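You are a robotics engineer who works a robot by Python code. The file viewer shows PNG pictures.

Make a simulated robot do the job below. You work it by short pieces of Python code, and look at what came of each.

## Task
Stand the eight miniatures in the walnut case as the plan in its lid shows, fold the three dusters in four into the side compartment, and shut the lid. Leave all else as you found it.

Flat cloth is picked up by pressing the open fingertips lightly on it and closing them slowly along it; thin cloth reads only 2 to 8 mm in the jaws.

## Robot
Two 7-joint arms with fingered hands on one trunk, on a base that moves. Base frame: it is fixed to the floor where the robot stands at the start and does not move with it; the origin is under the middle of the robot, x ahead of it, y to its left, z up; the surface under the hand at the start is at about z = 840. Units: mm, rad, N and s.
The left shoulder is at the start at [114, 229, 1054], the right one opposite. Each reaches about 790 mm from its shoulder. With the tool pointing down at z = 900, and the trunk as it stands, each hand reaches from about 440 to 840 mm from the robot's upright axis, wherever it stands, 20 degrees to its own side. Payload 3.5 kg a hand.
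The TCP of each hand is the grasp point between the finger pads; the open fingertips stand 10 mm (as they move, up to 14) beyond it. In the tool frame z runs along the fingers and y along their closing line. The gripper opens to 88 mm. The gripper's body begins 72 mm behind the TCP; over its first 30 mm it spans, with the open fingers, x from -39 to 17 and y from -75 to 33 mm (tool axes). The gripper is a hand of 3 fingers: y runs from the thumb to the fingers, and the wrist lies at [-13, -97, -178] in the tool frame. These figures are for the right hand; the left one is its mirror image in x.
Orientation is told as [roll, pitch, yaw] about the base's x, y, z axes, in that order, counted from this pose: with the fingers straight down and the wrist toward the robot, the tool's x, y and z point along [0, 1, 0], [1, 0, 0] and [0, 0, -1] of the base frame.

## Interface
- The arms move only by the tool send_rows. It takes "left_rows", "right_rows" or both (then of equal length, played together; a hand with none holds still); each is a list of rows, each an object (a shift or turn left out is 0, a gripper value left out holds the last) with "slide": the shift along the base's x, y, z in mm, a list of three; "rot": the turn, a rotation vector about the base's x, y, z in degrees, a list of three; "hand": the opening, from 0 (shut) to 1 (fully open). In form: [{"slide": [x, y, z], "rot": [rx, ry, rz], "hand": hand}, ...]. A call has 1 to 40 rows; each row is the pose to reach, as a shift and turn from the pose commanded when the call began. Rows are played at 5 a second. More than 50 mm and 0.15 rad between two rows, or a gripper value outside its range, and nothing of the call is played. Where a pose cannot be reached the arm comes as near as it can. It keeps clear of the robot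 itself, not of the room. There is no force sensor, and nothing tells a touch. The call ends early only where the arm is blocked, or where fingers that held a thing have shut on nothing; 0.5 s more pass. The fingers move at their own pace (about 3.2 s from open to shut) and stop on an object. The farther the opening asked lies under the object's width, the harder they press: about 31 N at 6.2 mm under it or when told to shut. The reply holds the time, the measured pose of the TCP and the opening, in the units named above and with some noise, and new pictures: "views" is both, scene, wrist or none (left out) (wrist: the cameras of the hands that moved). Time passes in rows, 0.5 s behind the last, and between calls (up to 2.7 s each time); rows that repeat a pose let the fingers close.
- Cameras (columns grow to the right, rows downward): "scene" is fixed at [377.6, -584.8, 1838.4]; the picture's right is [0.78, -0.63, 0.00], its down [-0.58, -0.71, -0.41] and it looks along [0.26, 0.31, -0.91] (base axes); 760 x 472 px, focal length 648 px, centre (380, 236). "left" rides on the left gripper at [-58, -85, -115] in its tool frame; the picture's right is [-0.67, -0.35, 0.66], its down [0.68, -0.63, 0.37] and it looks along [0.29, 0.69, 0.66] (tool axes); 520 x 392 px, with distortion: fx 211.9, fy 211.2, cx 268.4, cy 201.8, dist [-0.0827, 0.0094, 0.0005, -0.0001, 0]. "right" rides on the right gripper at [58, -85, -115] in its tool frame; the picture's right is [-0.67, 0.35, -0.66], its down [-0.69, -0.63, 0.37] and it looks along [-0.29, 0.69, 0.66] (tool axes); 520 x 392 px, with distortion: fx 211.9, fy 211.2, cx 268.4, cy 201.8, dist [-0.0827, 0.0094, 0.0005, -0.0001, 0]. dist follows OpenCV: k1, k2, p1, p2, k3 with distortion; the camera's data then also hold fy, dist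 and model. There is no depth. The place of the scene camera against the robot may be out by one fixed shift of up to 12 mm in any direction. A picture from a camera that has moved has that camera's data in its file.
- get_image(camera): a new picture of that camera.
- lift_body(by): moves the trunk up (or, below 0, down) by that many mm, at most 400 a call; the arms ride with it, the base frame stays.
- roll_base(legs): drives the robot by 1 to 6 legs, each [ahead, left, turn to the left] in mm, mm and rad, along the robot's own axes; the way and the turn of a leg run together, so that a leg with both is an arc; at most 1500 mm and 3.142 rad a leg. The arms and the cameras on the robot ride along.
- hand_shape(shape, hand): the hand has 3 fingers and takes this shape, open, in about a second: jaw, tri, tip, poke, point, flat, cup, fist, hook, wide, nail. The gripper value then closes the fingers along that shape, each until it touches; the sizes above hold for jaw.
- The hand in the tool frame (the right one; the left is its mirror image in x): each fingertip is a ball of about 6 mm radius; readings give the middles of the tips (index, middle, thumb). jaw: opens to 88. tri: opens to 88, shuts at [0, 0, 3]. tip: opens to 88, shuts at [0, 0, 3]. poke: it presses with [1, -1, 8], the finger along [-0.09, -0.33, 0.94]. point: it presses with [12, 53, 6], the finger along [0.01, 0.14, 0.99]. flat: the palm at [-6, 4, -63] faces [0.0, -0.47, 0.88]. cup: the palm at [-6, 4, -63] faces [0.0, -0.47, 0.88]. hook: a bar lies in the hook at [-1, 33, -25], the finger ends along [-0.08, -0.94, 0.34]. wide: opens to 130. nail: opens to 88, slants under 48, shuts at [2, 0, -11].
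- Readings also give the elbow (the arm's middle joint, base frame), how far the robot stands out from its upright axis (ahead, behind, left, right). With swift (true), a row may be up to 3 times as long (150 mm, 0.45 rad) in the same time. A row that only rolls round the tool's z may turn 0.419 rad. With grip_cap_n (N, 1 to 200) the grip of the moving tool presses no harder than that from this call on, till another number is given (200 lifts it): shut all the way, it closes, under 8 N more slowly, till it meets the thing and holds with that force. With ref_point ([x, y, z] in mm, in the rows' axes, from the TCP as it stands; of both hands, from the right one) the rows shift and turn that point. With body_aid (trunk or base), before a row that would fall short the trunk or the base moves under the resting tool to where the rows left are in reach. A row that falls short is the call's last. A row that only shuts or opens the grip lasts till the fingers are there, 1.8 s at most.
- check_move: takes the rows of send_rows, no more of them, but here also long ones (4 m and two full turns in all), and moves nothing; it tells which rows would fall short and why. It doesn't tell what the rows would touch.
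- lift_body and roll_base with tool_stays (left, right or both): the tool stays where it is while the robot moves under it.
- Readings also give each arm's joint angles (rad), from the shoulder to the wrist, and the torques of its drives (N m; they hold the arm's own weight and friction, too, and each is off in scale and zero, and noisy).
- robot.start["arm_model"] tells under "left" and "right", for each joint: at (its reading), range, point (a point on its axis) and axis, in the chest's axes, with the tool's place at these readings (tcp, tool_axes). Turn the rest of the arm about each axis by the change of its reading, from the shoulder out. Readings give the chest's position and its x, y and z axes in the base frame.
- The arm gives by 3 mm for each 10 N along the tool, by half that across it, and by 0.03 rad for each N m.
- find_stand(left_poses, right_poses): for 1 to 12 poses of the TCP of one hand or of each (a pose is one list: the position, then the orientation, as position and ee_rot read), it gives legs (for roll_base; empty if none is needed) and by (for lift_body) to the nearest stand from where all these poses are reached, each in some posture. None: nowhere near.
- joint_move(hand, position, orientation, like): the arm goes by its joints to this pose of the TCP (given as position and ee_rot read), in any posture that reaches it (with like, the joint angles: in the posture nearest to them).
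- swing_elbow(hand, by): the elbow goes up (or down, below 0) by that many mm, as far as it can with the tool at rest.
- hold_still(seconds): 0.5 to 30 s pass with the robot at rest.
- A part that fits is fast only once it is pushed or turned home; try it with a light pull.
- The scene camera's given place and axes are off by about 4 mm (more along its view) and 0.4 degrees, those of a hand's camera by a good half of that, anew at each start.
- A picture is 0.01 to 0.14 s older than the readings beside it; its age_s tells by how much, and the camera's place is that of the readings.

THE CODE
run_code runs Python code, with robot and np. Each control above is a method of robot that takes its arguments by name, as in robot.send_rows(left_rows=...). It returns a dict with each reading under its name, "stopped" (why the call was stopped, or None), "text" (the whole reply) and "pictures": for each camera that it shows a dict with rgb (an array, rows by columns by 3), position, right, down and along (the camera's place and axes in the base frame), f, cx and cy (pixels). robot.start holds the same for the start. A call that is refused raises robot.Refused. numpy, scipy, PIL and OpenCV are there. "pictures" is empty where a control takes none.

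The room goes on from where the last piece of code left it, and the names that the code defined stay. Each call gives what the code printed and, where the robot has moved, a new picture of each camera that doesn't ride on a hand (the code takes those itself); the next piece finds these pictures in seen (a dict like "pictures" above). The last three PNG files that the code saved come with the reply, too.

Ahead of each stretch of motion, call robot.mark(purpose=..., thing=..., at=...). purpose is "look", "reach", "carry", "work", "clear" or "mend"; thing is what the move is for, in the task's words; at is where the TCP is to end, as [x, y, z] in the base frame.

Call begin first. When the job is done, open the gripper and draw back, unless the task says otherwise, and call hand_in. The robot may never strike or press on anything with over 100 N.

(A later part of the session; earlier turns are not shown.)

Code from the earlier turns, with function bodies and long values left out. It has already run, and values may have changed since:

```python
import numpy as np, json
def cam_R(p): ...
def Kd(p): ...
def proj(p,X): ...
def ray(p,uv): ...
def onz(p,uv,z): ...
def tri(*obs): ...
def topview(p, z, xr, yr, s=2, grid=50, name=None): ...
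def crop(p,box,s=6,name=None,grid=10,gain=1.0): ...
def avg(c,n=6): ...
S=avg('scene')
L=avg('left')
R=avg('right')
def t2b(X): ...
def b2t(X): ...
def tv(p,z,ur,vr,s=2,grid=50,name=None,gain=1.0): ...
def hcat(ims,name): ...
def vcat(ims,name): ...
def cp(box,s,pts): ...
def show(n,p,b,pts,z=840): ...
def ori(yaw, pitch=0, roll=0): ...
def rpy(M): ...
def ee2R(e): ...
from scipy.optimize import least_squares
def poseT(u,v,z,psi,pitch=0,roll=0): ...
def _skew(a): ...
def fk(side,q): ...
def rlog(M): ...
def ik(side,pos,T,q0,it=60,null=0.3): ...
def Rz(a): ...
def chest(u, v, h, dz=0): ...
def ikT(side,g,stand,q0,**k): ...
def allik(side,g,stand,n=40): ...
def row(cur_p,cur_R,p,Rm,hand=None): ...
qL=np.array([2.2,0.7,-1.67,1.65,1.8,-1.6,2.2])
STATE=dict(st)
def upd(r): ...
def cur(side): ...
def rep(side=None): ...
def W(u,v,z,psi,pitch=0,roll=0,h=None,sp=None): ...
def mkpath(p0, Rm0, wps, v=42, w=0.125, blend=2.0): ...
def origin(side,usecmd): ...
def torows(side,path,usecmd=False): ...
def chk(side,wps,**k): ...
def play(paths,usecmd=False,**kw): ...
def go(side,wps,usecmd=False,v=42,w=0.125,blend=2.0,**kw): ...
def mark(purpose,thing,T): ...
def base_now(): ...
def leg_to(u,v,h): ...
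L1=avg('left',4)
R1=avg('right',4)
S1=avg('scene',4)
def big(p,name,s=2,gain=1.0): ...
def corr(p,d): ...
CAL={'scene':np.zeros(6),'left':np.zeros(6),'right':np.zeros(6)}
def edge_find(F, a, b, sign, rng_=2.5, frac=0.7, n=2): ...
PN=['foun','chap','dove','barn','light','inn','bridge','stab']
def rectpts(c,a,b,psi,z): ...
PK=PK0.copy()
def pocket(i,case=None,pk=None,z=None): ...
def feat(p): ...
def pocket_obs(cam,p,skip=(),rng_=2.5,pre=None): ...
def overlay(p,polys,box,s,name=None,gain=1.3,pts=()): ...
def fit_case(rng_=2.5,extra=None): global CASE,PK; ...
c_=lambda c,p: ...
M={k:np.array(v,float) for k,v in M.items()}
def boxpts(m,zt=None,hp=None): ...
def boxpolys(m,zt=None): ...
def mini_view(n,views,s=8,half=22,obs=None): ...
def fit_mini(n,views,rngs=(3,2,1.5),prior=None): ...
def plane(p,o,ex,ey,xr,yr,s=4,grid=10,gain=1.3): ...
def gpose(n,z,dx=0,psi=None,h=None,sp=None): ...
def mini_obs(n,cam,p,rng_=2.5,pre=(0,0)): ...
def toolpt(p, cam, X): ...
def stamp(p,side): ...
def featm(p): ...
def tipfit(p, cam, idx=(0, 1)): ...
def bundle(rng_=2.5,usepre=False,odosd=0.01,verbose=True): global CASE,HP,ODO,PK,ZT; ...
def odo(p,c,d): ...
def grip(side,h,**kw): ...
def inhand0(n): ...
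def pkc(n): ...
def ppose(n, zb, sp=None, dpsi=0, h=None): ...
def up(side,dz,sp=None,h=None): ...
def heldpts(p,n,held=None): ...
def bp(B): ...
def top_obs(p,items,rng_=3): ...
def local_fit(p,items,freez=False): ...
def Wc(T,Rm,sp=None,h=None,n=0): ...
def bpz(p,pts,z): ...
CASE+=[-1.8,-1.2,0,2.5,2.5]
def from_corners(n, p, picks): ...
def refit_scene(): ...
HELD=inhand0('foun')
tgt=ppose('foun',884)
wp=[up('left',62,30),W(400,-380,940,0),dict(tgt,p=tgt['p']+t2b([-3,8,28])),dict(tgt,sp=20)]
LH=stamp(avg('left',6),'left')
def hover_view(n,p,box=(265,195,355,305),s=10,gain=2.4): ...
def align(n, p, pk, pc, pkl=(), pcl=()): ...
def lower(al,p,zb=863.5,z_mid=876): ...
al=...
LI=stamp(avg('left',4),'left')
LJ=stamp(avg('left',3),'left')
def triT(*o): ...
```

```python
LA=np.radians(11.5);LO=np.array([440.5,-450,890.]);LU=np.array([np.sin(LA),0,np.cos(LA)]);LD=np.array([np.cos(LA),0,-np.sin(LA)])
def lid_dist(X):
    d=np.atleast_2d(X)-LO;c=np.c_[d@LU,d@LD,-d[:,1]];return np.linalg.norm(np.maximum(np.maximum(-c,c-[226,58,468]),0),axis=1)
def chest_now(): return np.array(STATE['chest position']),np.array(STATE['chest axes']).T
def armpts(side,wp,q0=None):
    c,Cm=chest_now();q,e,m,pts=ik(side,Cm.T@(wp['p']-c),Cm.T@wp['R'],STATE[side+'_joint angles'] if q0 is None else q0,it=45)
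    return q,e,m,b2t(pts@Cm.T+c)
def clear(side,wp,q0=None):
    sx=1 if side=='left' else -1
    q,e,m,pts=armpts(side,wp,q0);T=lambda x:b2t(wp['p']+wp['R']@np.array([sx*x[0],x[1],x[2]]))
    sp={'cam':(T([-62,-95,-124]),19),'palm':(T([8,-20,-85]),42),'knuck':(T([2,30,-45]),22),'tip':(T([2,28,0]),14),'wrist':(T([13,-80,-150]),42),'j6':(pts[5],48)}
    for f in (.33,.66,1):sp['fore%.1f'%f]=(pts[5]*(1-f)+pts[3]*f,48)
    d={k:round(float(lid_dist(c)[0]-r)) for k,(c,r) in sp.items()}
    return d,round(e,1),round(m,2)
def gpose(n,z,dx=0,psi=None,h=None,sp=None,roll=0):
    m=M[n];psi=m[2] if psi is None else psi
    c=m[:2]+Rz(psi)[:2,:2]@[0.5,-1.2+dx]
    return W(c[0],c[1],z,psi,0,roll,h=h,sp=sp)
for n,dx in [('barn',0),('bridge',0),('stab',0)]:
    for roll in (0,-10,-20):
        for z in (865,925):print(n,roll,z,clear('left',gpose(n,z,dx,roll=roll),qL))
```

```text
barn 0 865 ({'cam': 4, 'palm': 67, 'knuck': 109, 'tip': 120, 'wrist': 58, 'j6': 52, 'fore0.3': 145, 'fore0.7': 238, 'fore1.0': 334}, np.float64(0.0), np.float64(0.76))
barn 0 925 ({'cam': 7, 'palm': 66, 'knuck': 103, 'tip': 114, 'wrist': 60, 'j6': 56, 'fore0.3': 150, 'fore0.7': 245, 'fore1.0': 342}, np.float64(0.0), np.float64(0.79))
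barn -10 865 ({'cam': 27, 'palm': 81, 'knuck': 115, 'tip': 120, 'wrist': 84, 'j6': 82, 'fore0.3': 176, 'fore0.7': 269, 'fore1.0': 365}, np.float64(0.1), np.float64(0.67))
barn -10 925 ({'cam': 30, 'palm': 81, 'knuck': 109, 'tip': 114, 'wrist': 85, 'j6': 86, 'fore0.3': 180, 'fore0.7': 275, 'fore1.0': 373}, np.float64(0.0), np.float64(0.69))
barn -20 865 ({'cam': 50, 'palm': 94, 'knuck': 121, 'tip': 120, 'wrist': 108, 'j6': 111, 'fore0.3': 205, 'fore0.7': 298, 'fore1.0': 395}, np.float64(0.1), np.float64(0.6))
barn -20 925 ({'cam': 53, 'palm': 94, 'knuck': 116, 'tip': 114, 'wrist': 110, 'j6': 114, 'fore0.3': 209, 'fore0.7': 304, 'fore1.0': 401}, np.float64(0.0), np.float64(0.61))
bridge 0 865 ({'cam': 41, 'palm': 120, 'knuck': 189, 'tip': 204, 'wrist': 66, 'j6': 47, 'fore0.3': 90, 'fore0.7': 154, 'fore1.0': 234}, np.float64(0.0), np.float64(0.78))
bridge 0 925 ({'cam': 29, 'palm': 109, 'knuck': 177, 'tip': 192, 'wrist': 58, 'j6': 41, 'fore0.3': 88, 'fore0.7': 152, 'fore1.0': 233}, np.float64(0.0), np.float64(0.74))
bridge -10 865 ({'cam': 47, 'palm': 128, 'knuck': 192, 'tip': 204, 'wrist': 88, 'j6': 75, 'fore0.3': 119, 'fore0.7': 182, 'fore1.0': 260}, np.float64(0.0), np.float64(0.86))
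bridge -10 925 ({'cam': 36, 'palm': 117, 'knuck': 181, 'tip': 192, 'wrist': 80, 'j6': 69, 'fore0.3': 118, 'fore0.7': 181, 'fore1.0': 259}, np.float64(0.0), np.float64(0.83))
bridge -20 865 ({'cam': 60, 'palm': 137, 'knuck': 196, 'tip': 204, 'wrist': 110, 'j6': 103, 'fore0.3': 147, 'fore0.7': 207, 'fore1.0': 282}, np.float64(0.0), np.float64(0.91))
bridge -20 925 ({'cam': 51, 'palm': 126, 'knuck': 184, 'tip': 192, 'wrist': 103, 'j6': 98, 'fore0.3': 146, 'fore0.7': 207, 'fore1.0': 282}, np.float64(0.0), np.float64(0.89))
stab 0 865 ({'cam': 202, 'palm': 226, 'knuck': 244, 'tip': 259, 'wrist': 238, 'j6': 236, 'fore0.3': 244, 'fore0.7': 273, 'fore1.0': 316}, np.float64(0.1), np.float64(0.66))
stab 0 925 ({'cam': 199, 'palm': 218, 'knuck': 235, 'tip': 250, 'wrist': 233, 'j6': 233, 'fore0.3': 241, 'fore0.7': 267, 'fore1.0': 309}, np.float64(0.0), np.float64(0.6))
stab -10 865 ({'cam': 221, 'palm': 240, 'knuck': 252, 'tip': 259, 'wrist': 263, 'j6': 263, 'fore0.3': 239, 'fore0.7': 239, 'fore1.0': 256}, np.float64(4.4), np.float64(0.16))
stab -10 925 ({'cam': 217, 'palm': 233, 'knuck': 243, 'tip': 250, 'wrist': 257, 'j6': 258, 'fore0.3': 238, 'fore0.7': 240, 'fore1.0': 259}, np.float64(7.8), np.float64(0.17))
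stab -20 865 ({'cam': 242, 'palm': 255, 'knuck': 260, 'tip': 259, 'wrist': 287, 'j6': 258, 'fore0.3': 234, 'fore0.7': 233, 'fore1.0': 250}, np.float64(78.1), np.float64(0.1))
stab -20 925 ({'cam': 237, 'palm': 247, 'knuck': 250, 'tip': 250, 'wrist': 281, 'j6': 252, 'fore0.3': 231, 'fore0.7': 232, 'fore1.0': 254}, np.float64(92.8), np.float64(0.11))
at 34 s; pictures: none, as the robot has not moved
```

```python
def pathclear(side,wps):
    p0,Rm0=cur(side);q=STATE[side+'_joint angles'];best={};mm=9;em=0
    for p,Rm,h in mkpath(p0,Rm0,wps):
        w=dict(p=p,R=Rm);d,e,m=clear(side,w,q);q=armpts(side,w,q)[0];mm=min(mm,m);em=max(em,e)
        for k in d:best[k]=min(best.get(k,999),d[k])
    print('lid room',best,'ik err',em,'margin',mm)
wp=[up('left',48,25,h=50),W(385,-410,940,5,0,-3),gpose('barn',912,roll=-8)]
print(chk('left',wp+[gpose('barn',865,roll=-8)])[:60]);pathclear('left',wp)
mark('reach','barn',[540,-345,865])
r=go('left',wp)
LA_=stamp(avg('left',5),'left')
def pre_view(n,p,half=50,s=9,gain=1.6):
    q=c_('left',p);uv=proj(q,t2b(boxpts(M[n])));cc=((uv.min(0)+uv.max(0))/2).astype(int);box=(cc[0]-half,cc[1]-half,cc[0]+half,cc[1]+half)
    hcat([crop(p,box,s,None,10,gain),overlay(q,[(x,(0,255,0,130)) for x in boxpolys(M[n])],box,s*6//10,None,gain)],'a.png');print('model px',uv.round(1).tolist())
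pre_view('barn',LA_)
```

```text
every row is in reach
left fingertips at the last pose, as n
lid room {'cam': 24, 'palm': 47, 'knuck': 11, 'tip': 13, 'wrist': 76, 'j6': 79, 'fore0.3': 137, 'fore0.7': 171, 'fore1.0': 233} ik err 0.2 margin 0.41
!! time: 35.6
left_position: [550.5, -269.9, 927.6]
left_ee_rot: [-0.014, 0.0, 0.454]
left_gripper_width: 47.3
left_shape: jaw
left_fingertips: [[-4.7, 29.9, 3.6], [10.0, 30.7, 3.1], [-0.1, -31.5, 1.9]]
left_joint angles: [2.185, 0.71, -1.492, 1.943, 1.937, -1.953, 2.621]
left_joint torques: [12.43, 3.99, 4.81, -1.47, -0.25, -0.39, 0.01]
left_elbow: [397.0, -21.0, 1157.0]
right_position: [468.4, -733.6, 1210.6]
right_ee_rot: [0.002, 0.002, 0.18]
right_gripper_width: 87.7
right_shape: jaw
right_fingertips: [[5.0, 48.4, 2.3], [-8.9, 50.4, 2.8], [0.5, -49.7, 0.8]]
right_joint angles: [-0.869, 1.854,
left T [ 384.9 -477.3  927.6] roll,pitch,psi [-0.8  0.   1. ] w 47.3 q [ 2.18  0.71 -1.49  1.94  1.94 -1.95  2.62] elbT [ 351. -187. 1157.]
t 35.6 stopped stopped in row 4 (left hand): the held thing left the tool; the commanded pose is now the measured one
model px [[232.1, 222.4], [224.7, 211.2], [205.3, 238.2], [211.1, 251.2], [224.4, 219.3], [217.4, 207.9], [197.6, 235.8], [203.0, 249.0]]
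at 36 s; pictures: scene, a.png
```

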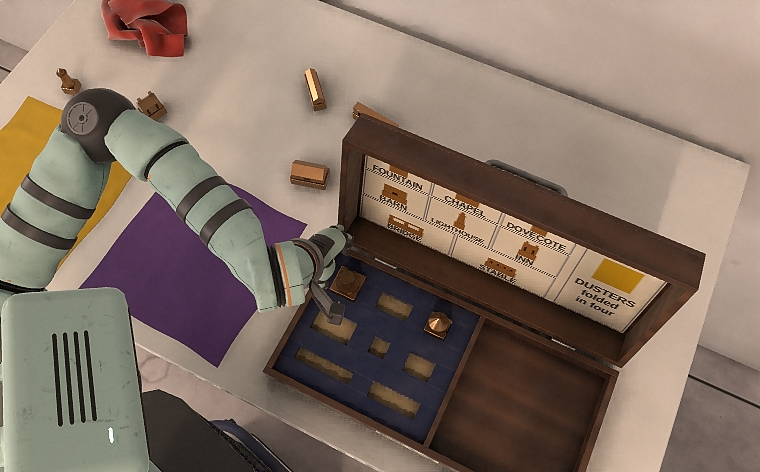

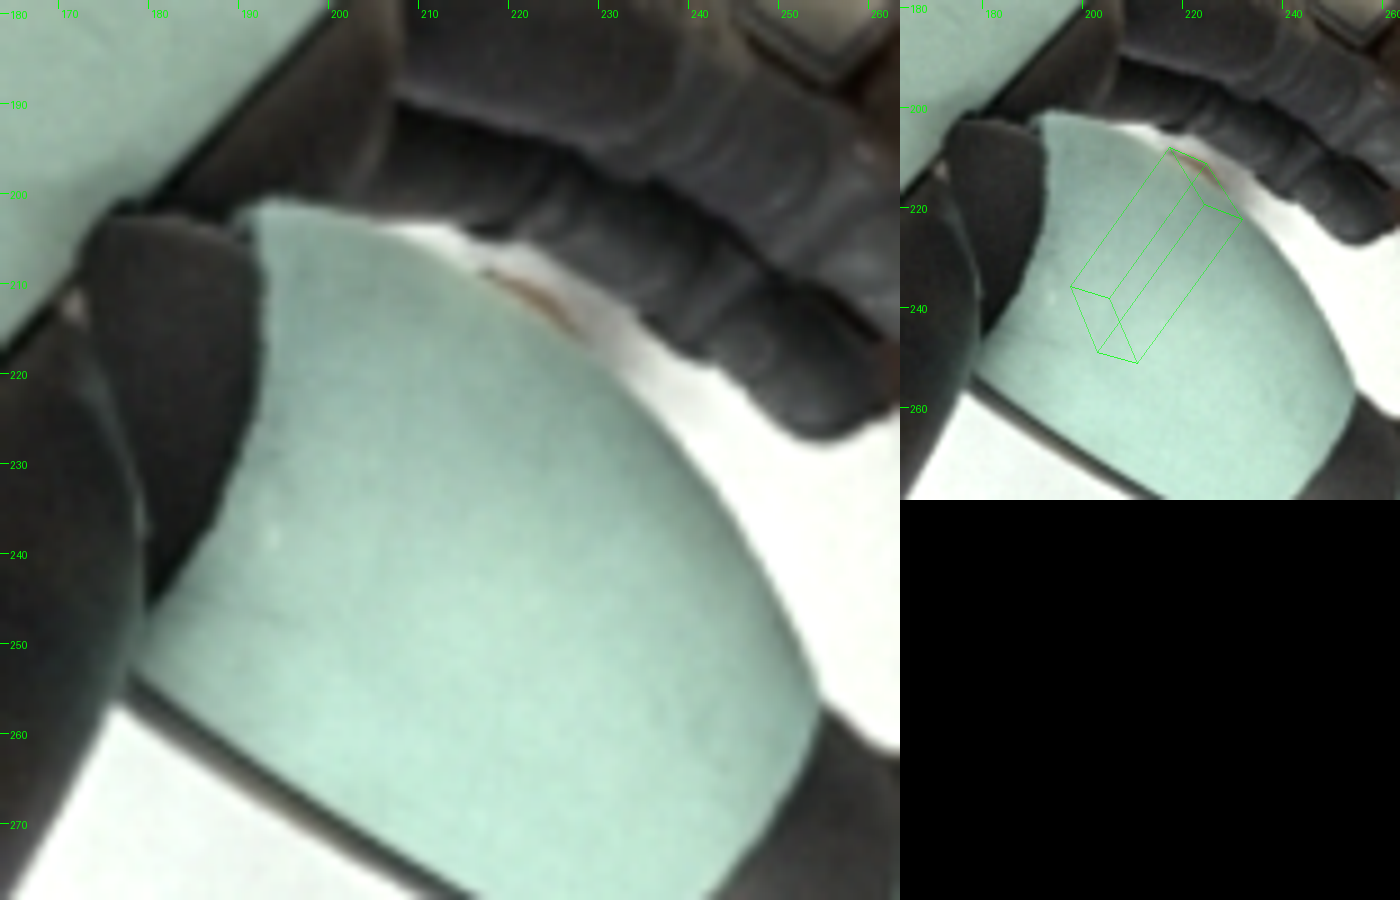

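```python
wp=[W(388,-410,938,5,0,-3,h=52),gpose('barn',912,roll=-8)]
mark('reach','barn',[540,-345,865])
r=go('left',wp)
LA_=stamp(avg('left',5),'left');pre_view('barn',LA_)
```

```text
left T [ 540.9 -344.6  911.6] roll,pitch,psi [-7.8  0.1 12.6] w 51.0 q [ 1.91  1.12 -1.42  1.83  1.64 -1.69  2.23] elbT [ 351.  -53. 1107.]
t 37.6 stopped None
model px [[349.0, 260.7], [327.7, 232.1], [280.8, 267.2], [295.6, 298.0], [343.9, 256.1], [321.9, 226.3], [272.7, 263.6], [287.4, 295.9]]
at 38 s; pictures: scene, a.png
```

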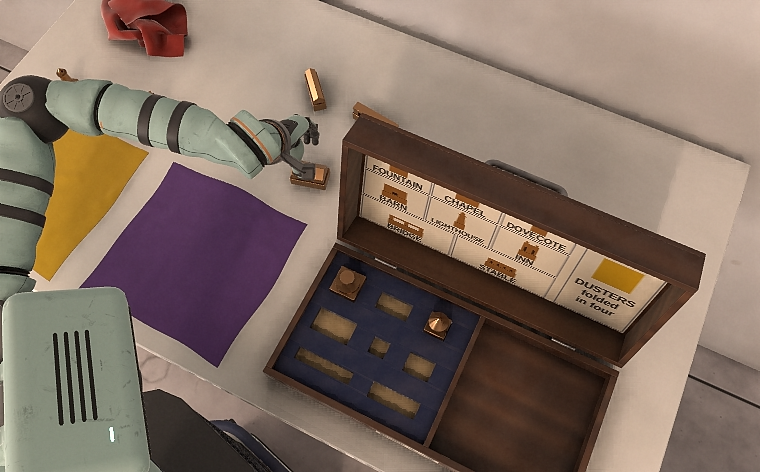

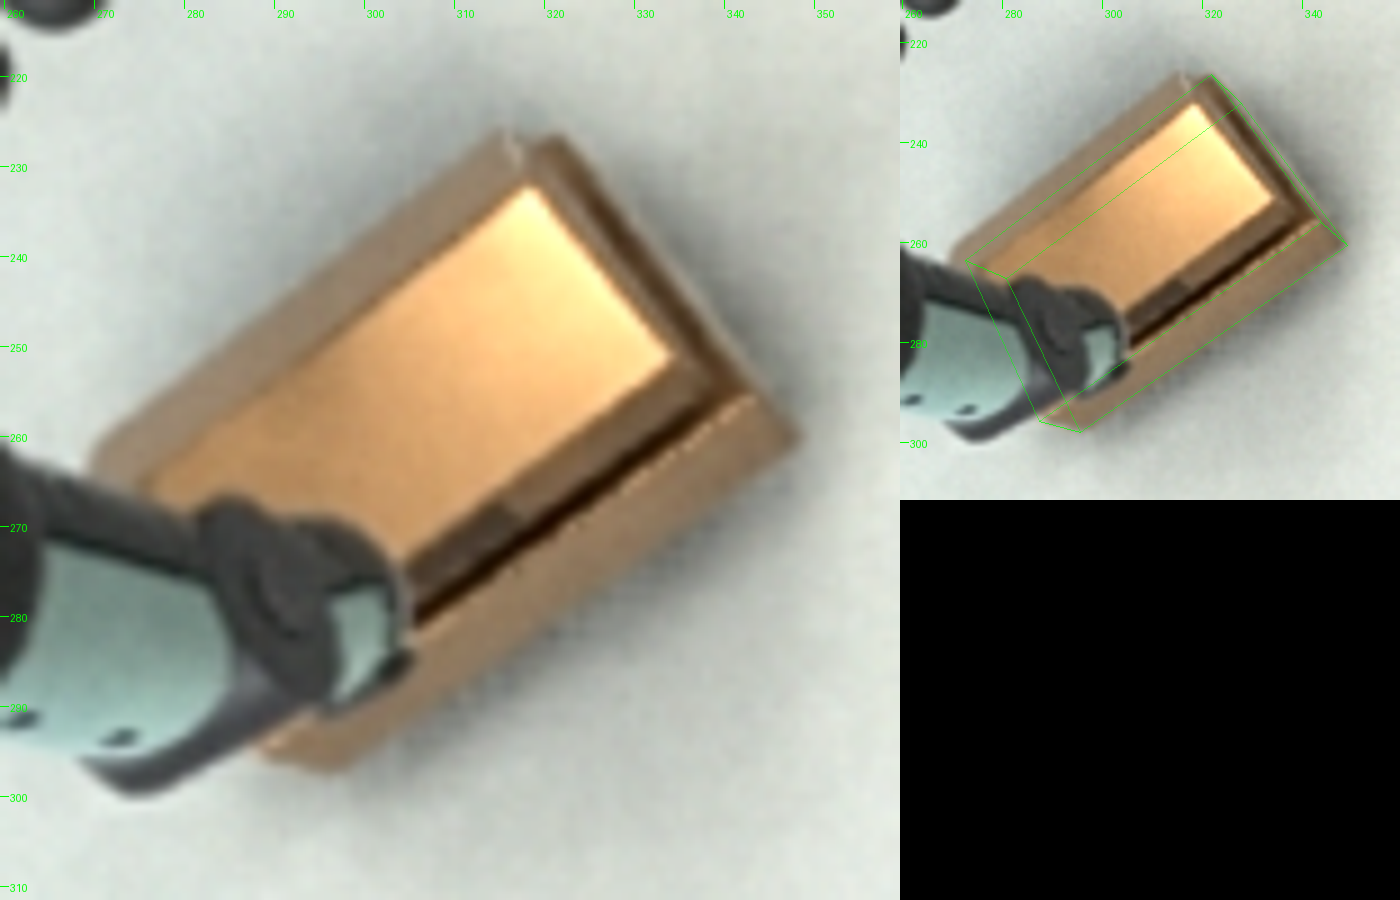

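```python
from_corners('barn',LA_,{0:(348.7,260.0),3:(296.5,297.7),5:(321.5,226.0),4:(343.3,255.5)})
mark('reach','barn',[M['barn'][0],M['barn'][1],866.5])
g=gpose('barn',866.5,sp=22,roll=-8)
r=go('left',[dict(g,p=g['p']+[0,0,28]),g])
r=grip('left',0,grip_cap_n=22);rep('left');print(STATE['left_fingertips'])
LG=stamp(avg('left',4),'left');pre_view('barn',LG,s=8)
```

```text
barn [ 540.  -343.9   13.6   35.5   61.6] res [ 0.1 -0.1 -0.6  0.3 -0.1 -0.   0.4 -0.2]
left T [ 540.3 -346.1  866.8] roll,pitch,psi [-8.1  0.  13.6] w 51.0 q [ 1.83  1.08 -1.45  1.84  1.52 -1.64  2.3 ] elbT [ 356.  -57. 1085.]
t 38.9 stopped None
left T [ 540.2 -345.2  867.4] roll,pitch,psi [-8.1 -0.2 13.6] w 23.6 q [ 1.83  1.09 -1.45  1.84  1.52 -1.64  2.3 ] elbT [ 356.  -56. 1085.]
t 40.8 stopped None
[[-5.4, 17.9, 3.2], [9.2, 19.9, 3.4], [-0.6, -18.5, 2.1]]
model px [[331.8, 246.0], [309.0, 214.1], [255.2, 255.5], [269.0, 290.8], [324.1, 239.0], [300.7, 205.8], [244.1, 250.4], [257.2, 287.5]]
at 41 s; pictures: scene, a.png
```

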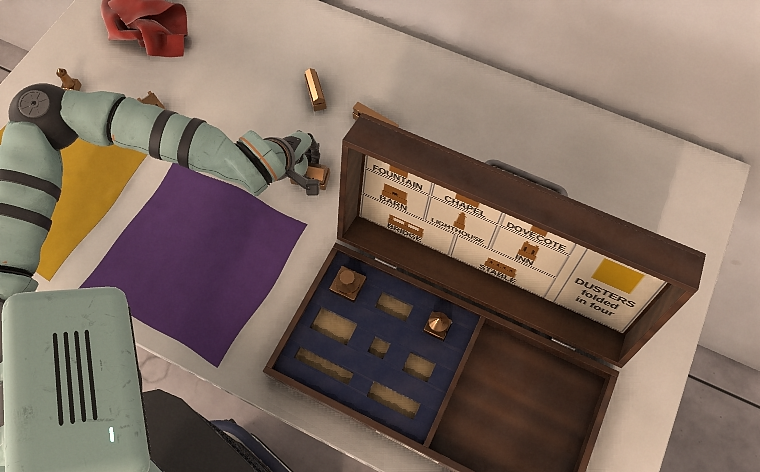

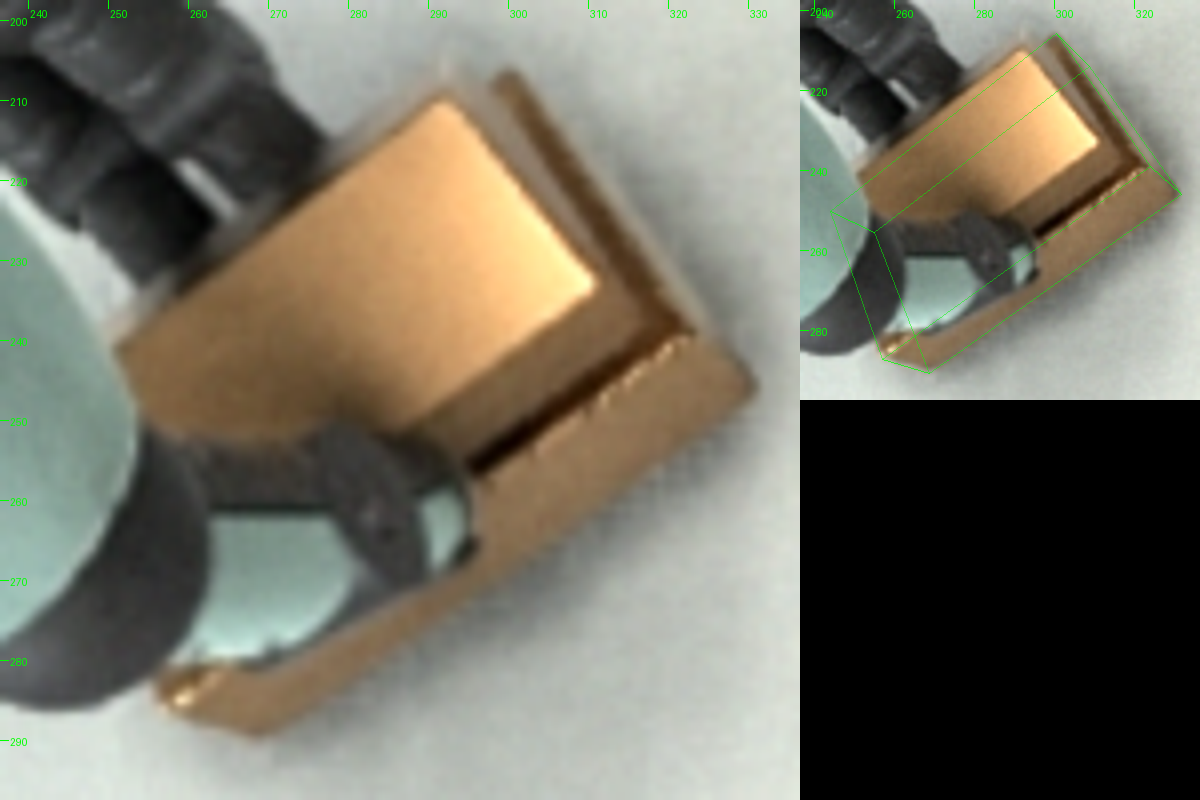

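```python
from_corners('barn',LG,{0:(331.2,245.7),3:(269,290),5:(300.2,205.6),4:(323.5,238.7)})
HELD=inhand0('barn');print(HELD[0])
def hoverpose(n,zb=883,off=(0.9,0.0)):
    t=ppose(n,zb);t['p']=t['p']+t2b([off[0],off[1],0]);return t
tgt=hoverpose('barn')
wp=[dict(up('left',45,30)),W(380,-390,945,6,0,-8),dict(tgt,p=tgt['p']+t2b([0,10,32])),dict(tgt,sp=20)]
print(chk('left',wp+[ppose('barn',863)])[:100]);pathclear('left',wp)
mark('carry','barn',b2t(ppose('barn',863)['p']))
r=go('left',wp)
LH=stamp(avg('left',6),'left');hover_view('barn',LH,(250,195,350,305),9)
```

```text
barn [ 540.4 -343.7   13.6   35.5   61.6] res [ 0.1 -0.1 -0.4  0.2  0.1 -0.1  0.1 -0.1]
[ 5.126762    0.42535784 26.24185978]
every row is in reach
left fingertips at the last pose, as now bent (base frame): [[519.0, -326.0, 8
lid room {'cam': 21, 'palm': 61, 'knuck': 57, 'tip': 55, 'wrist': 78, 'j6': 76, 'fore0.3': 170, 'fore0.7': 234, 'fore1.0': 286} ik err 0.4 margin 0.27
!! time: 44.4
left_position: [503.2, -327.0, 912.7]
left_ee_rot: [-0.147, -0.005, 0.445]
left_gripper_width: 2.2
left_shape: jaw
left_fingertips: [[-6.4, 6.7, 4.3], [8.9, 12.7, 3.0], [-0.4, -0.5, 1.5]]
left_joint angles: [2.227, 0.599, -1.503, 2.072, 1.885, -1.906, 2.906]
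left_joint torques: [8.97, 3.24, 3.42, 0.26, 0.54, 0.44, -0.07]
left_elbow: [404.0, -56.0, 1163.0]
right_position: [468.8, -734.4, 1210.1]
right_ee_rot: [0.003, 0.002, 0.178]
right_gripper_width: 87.7
right_shape: jaw
right_fingertips: [[5.0, 48.4, 2.3], [-8.9, 50.4, 2.8], [0.5, -49.7, 0.8]]
right_joint angles: [-0.867, 1.852, 2
left T [ 317.9 -509.   912.7] roll,pitch,psi [-8.4 -0.3  0.5] w 2.2 q [ 2.23  0.6  -1.5   2.07  1.88 -1.91  2.91] elbT [ 342. -221. 1163.]
t 44.4 stopped stopped in row 13 (left hand): the held thing left the tool; the commanded pose is now the measured one
model pocket px [[340.4, 255.5], [316.5, 221.6], [262.3, 261.6], [277.0, 298.5]]
model piece px [[331.3, 245.7], [308.6, 213.8], [255.0, 255.1], [268.7, 290.2], [323.6, 238.6], [300.4, 205.5], [243.9, 250.0], [256.9, 286.9]]
at 44 s; pictures: scene, a.png
```

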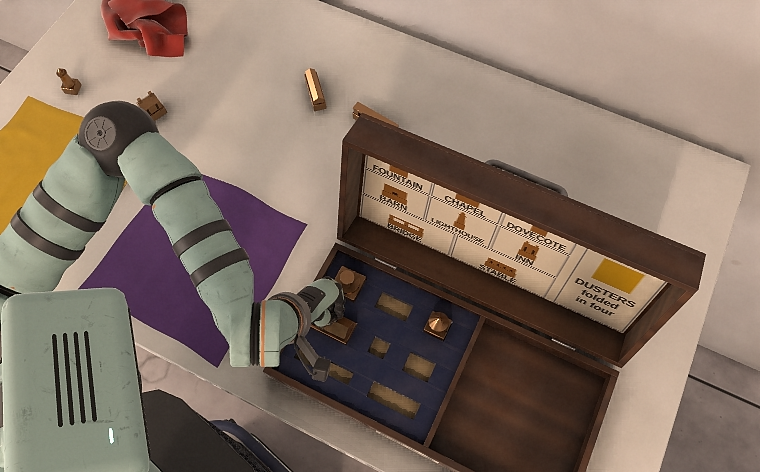

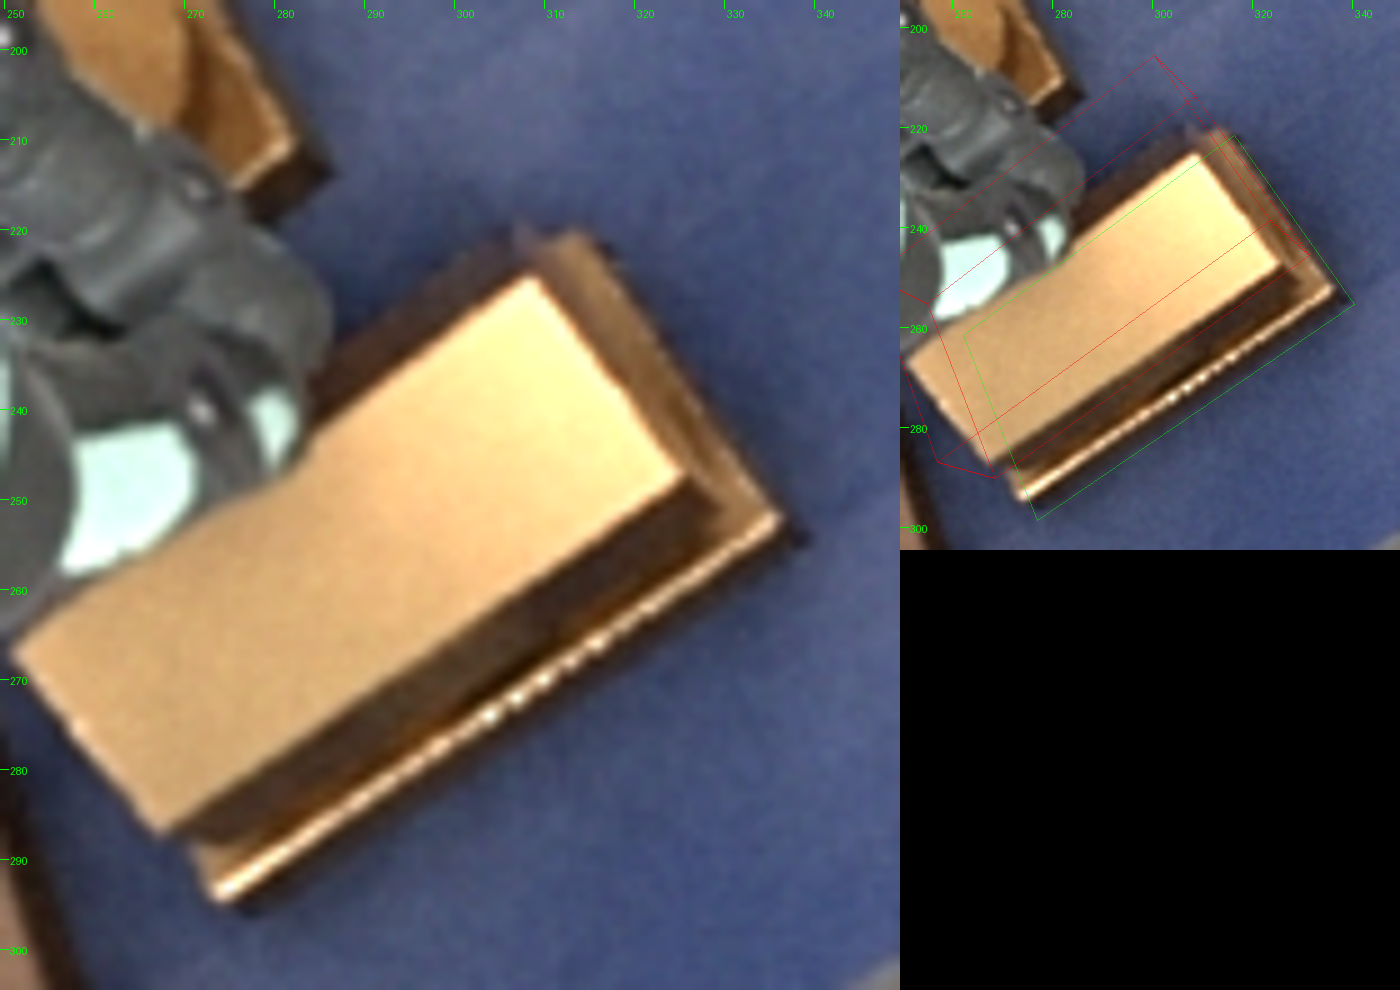

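```python
for z in (878.8,882,888):
    P_=np.array(bpz(LH,[(336.6,252),(313.6,219.8),(273,295.2)],z));print(z,P_.tolist(),np.linalg.norm(P_[1]-P_[0]).round(1),np.linalg.norm(P_[2]-P_[0]).round(1))
print(pocket(3).round(1).tolist())
print('pocket corners',bpz(LH,[(339.3,254.3),(277,297.2),(316.5,221)],CASE[3]))
for z in (900,905,910):print('ridge',z,bpz(LH,[(308.5,225),(250.7,267)],z))
Sx=avg('scene',4);Rx=avg('right',4)
hcat([overlay(c_('scene',Sx),[pocket(3)],(300,295,370,360),9,None,1.8),overlay(c_('right',Rx),[pocket(3)],(0,60,80,140),8,None,2.2)],'a.png')
```

```text
878.8 [[297.7, -538.6], [333.4, -538.3], [298.0, -475.7]] 35.7 62.9
882 [[296.3, -538.9], [331.3, -538.6], [296.6, -477.3]] 35.0 61.6
888 [[293.7, -539.4], [327.3, -539.1], [294.0, -480.2]] 33.6 59.2
[[296.4, -538.8, 872.1], [334.4, -538.9, 872.1], [334.5, -474.8, 872.1], [296.5, -474.7, 872.1]]
pocket corners [[297.7, -538.7], [297.4, -475.2], [334.9, -539.2]]
ridge 900 [[318.5, -534.8], [319.1, -476.6]]
ridge 905 [[315.3, -535.5], [315.8, -479.4]]
ridge 910 [[312.0, -536.2], [312.6, -482.2]]
at 44 s; pictures: a.png
```

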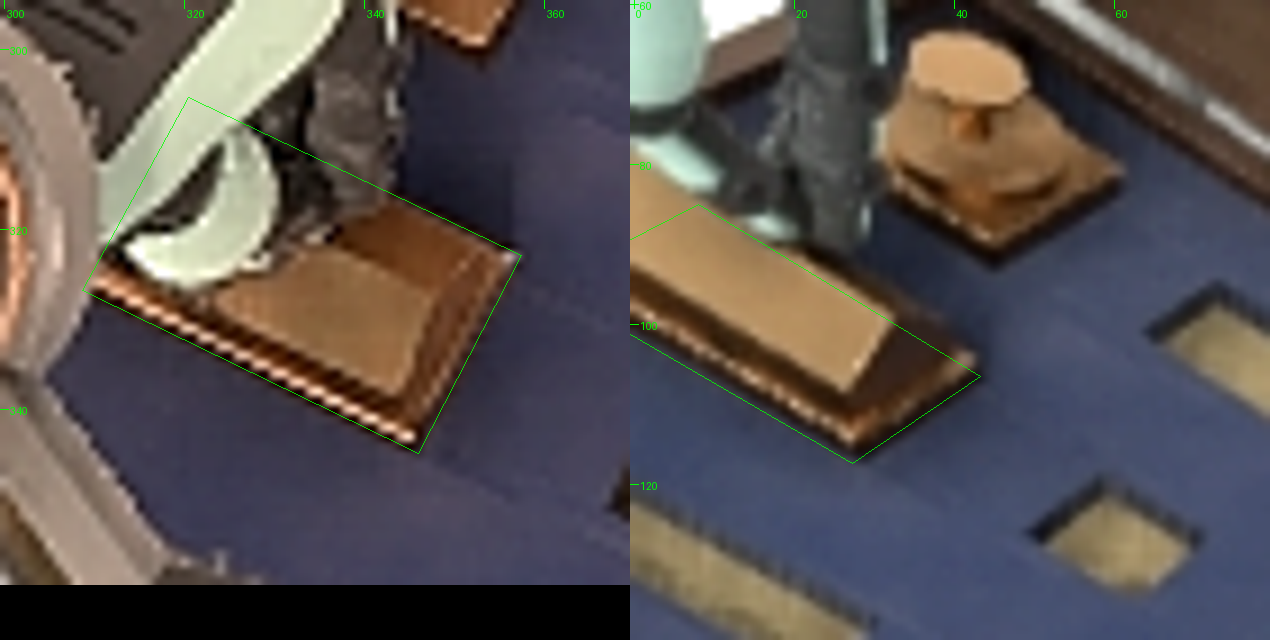

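```python
wp=[up('left',25,25),W(370,-380,955,10,0,-3,h=46),W(490,-110,950,52),gpose('inn',918)]
print(chk('left',wp+[gpose('inn',857)])[:100]);pathclear('left',wp)
mark('reach','inn',[533,-22,857])
r=go('left',wp)
LA_=stamp(avg('left',5),'left');pre_view('inn',LA_,42,10);big(LA_,'b.png')
```

```text
every row is in reach
left fingertips at the last pose, as now bent (base frame): [[499.0, 213.0, 85
lid room {'cam': 125, 'palm': 99, 'knuck': 64, 'tip': 64, 'wrist': 163, 'j6': 172, 'fore0.3': 211, 'fore0.7': 236, 'fore1.0': 289} ik err 0.4 margin 0.25
left T [533.9 -22.5 915.3] roll,pitch,psi [ 0.1 -0.1 67.3] w 44.4 q [ 2.02  1.63 -1.75  1.78  1.94 -2.03  2.64] elbT [ 257.   69. 1134.]
t 48.8 stopped None
model px [[345.5, 258.3], [328.4, 234.8], [300.1, 258.8], [313.7, 283.2], [338.2, 255.1], [320.7, 230.5], [291.3, 256.0], [304.9, 281.5]]
at 49 s; pictures: scene, a.png, b.png
```

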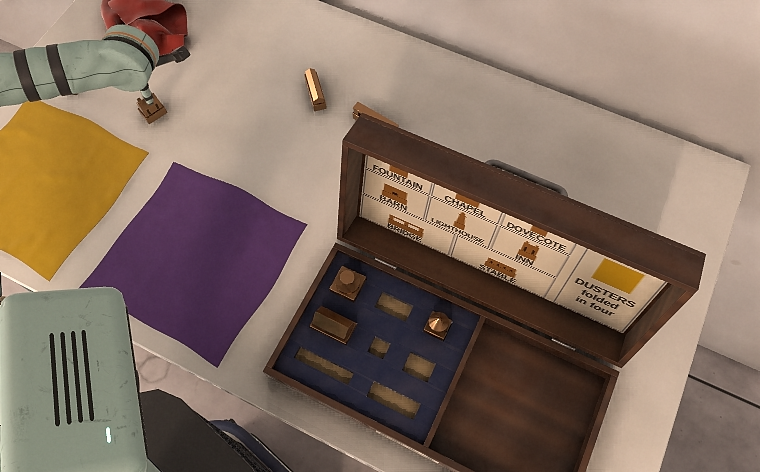

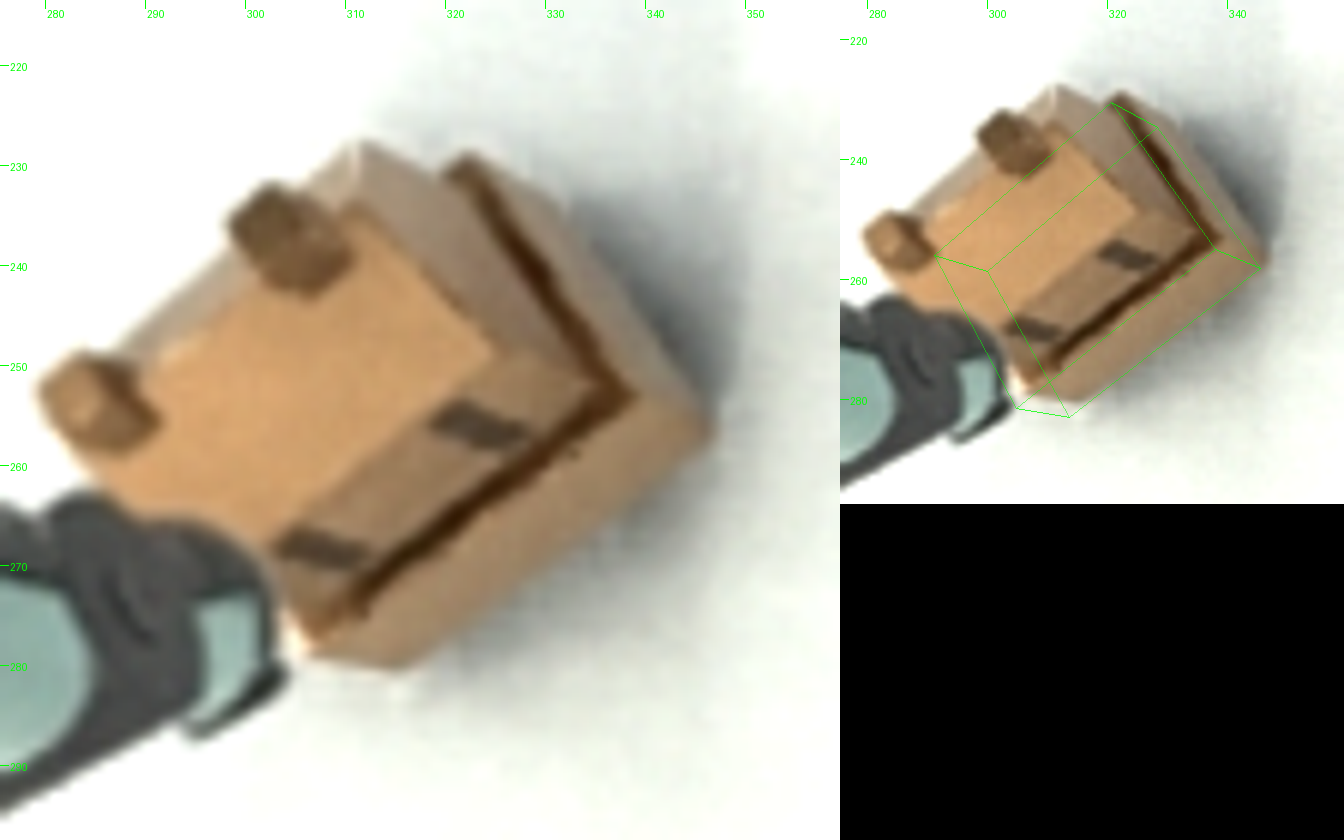

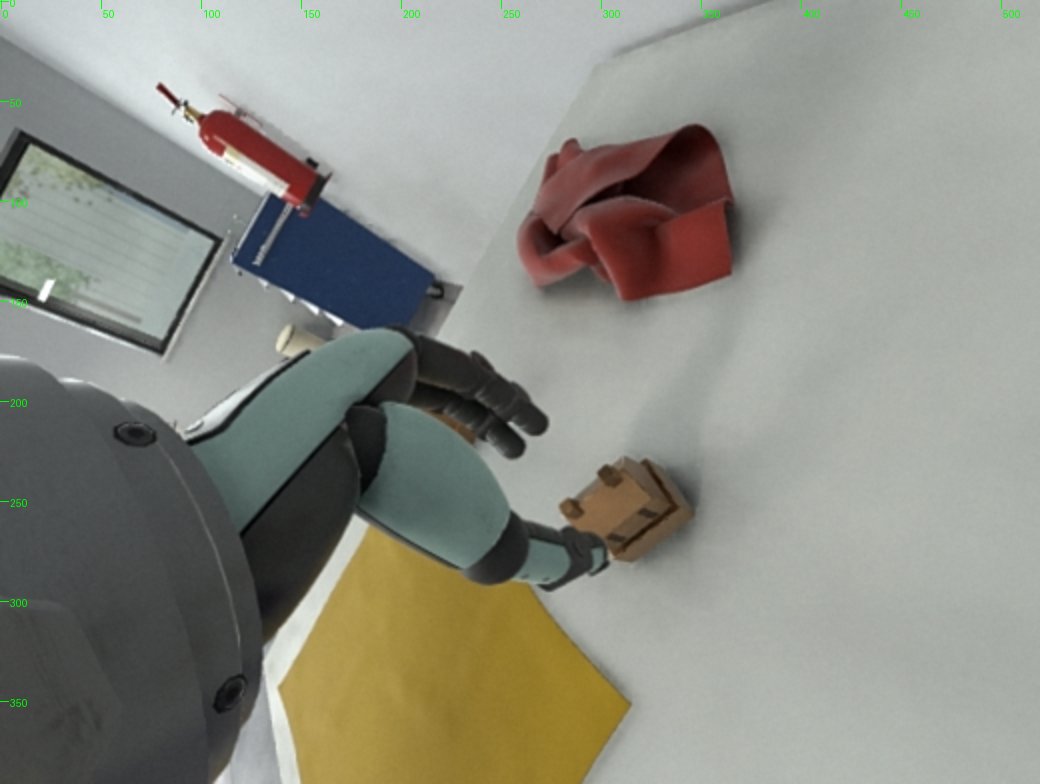

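```python
LRED1=LA_
from_corners('inn',LA_,{0:(347.3,256.7),3:(315.8,280.7),5:(322.2,228.4),4:(339.3,253.2),7:(306.3,279)})
def grasp(n,z=856.8,cap=25,roll=0,dx=0):
    mark('reach',NAME[n],[M[n][0],M[n][1],z])
    g=gpose(n,z,dx,sp=22,roll=roll)
    r=go('left',[dict(g,p=g['p']+[0,0,max(10,(cur('left')[0][2]-z)*0.7)]),g])
    r=grip('left',0,grip_cap_n=cap);rep('left');print(STATE['left_fingertips'])
    return stamp(avg('left',4),'left')
NAME={'inn':'inn','stab':'stable','bridge':'bridge','light':'lighthouse','chap':'chapel'}
LG=grasp('inn');pre_view('inn',LG,42,8)
```

```text
inn [535.6 -22.6  66.8  29.2  39.5] res [-0.2 -0.4 -0.8  0.3  0.2  0.   0.6 -0.2 -0.   0.3]
left T [536.5 -22.4 857. ] roll,pitch,psi [ 0.   0.1 66.8] w 44.4 q [ 1.89  1.6  -1.77  1.78  1.79 -1.86  2.64] elbT [ 267.   66. 1117.]
t 50.1 stopped None
left T [536.4 -22.7 856.7] roll,pitch,psi [ 0.   0.1 66.8] w 22.6 q [ 1.89  1.6  -1.77  1.78  1.79 -1.86  2.64] elbT [ 267.   66. 1117.]
t 51.7 stopped None
[[-6.7, 18.2, 3.3], [8.1, 19.0, 2.9], [-0.1, -18.2, 2.4]]
model px [[313.3, 244.1], [295.4, 216.4], [262.8, 246.7], [275.6, 275.9], [301.2, 238.7], [283.5, 209.7], [249.6, 242.4], [261.7, 273.3]]
at 52 s; pictures: scene, a.png
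```

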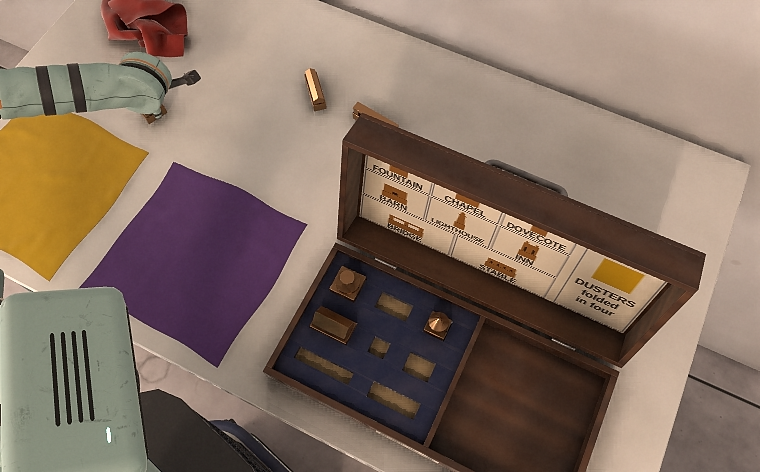

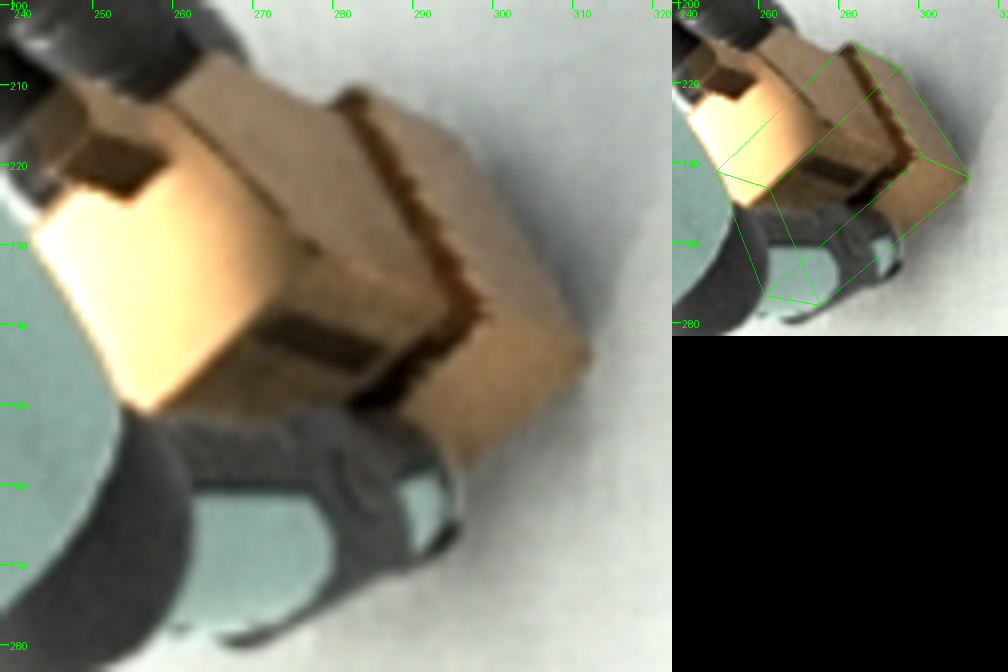

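```python
from_corners('inn',LG,{0:(312.8,243.5),5:(283,209.7),4:(300,238.3)})
HELD=inhand0('inn');print(HELD[0])
tgt=hoverpose('inn',883,(0.8,0))
wp=[dict(up('left',55,30)),W(420,-260,950,25),W(318,-470,950,0),dict(tgt,p=tgt['p']+t2b([0,20,42])),dict(tgt,sp=20)]
print(chk('left',wp+[ppose('inn',863)])[:100]);pathclear('left',wp)
mark('carry','inn',b2t(ppose('inn',865)['p']))
r=go('left',wp)
LH=stamp(avg('left',6),'left');hover_view('inn',LH,(260,195,340,290),10)
```

```text
inn [535.6 -21.9  66.9  29.2  39.5] res [-0.3  0.2 -0.2 -0.2  0.4  0. ]
[ 1.04507268  0.45485897 15.99912228]
every row is in reach
left fingertips at the last pose, as now bent (base frame): [[579.0, -455.0, 8
lid room {'cam': 128, 'palm': 105, 'knuck': 74, 'tip': 76, 'wrist': 164, 'j6': 173, 'fore0.3': 201, 'fore0.7': 196, 'fore1.0': 205} ik err 0.4 margin 0.24
left T [ 315.7 -651.   899.3] roll,pitch,psi [0.  0.2 0.1] w 21.6 q [ 2.09  0.05 -1.28  1.29  1.88 -2.23  2.67] elbT [ 292. -358. 1080.]
t 57.6 stopped None
model pocket px [[323.8, 248.6], [304.0, 219.2], [270.3, 249.8], [284.5, 280.7]]
model piece px [[313.1, 244.1], [295.1, 216.4], [262.6, 246.8], [275.4, 275.9], [301.0, 238.8], [283.2, 209.8], [249.4, 242.5], [261.5, 273.3]]
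at 58 s; pictures: scene, a.png
```

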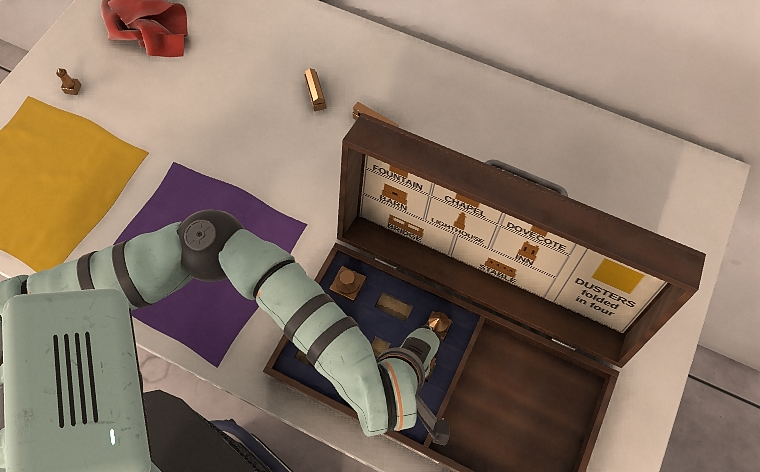

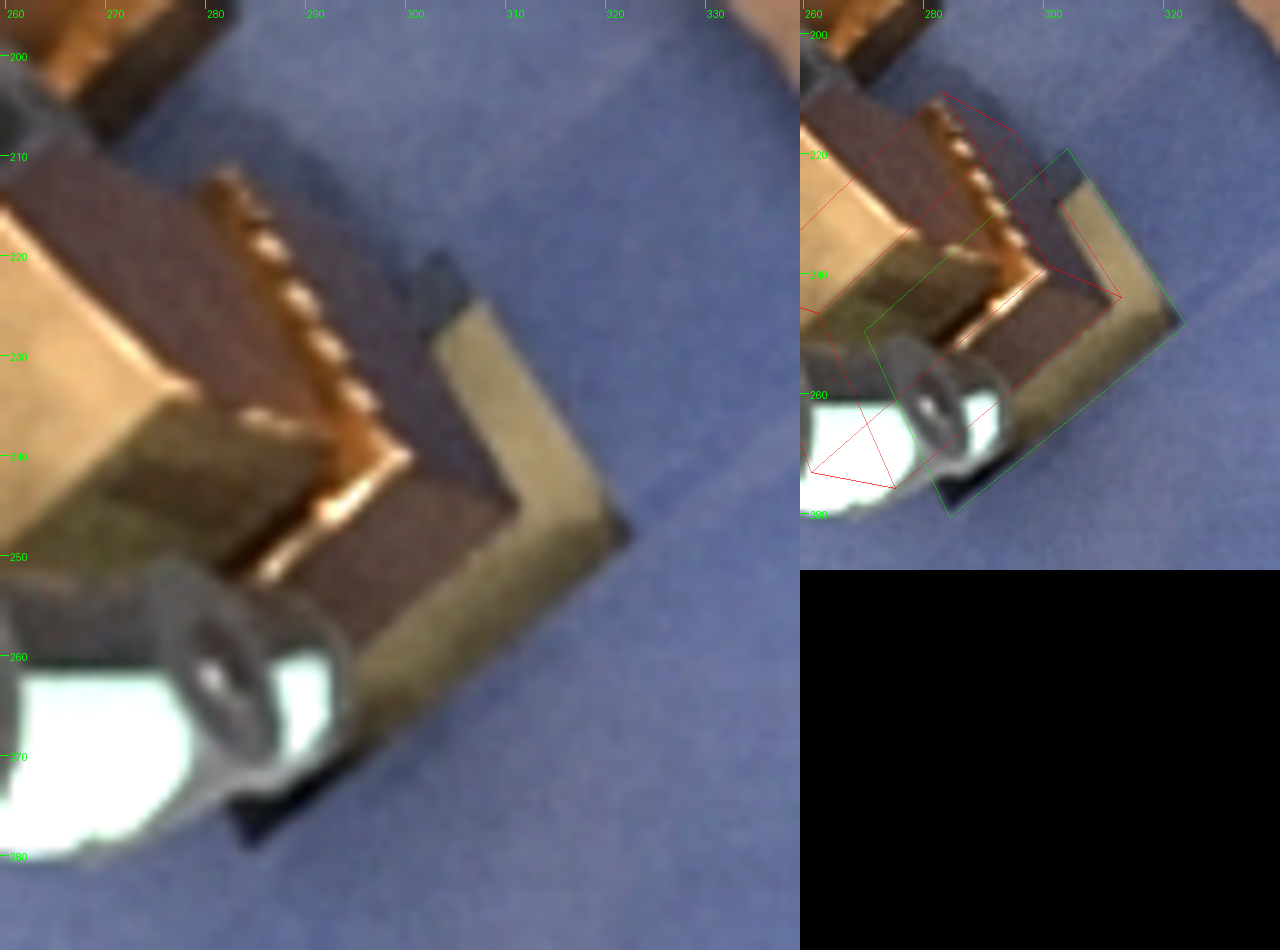

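```python
al=align('inn',LH,{0:(323.0,248.3),1:(303.6,219.5),3:(284.4,279.6)},{0:(311.6,245.3),5:(282.2,210.8)},pcl=[(0,1,(302.6,228.6)),(0,3,(296,259))])
lower(al,LH,865)
LI=stamp(avg('left',4),'left');hover_view('inn',LI,(260,195,340,290),7)
```

```text
pocket [ 3.1534e+02 -6.5027e+02 -1.4000e-01  3.1290e+01  4.1480e+01] res [ 0.  -0.1  0.  -0.2 -0.1  0.2 -0.2 -0.3 -0.1] 
piece [ 315.99 -648.99] -0.15 dx [-0.07  0.96 -0.32] res [ 0.5 -0.1  0.3 -0.1 -0.8  0.3 -0.1]
shift [-0.65 -1.29] turn 0.01
want [ 315.  -652.3  881. ]
left T [ 314.7 -652.   882.7] roll,pitch,psi [0.  0.2 0.1] w 21.9 q [ 2.06  0.04 -1.3   1.29  1.84 -2.2   2.67] elbT [ 293. -359. 1070.]
t 59.0 stopped None
[[-2.9, 18.2, 2.8], [9.8, 18.5, 3.0], [0.8, -18.0, 3.6]]
model pocket px [[311.1, 243.5], [291.6, 212.8], [256.7, 245.7], [270.1, 278.1]]
model piece px [[313.3, 244.0], [295.3, 216.3], [262.7, 246.7], [275.6, 275.9], [301.2, 238.7], [283.4, 209.7], [249.6, 242.5], [261.7, 273.2]]
at 59 s; pictures: scene, a.png
```

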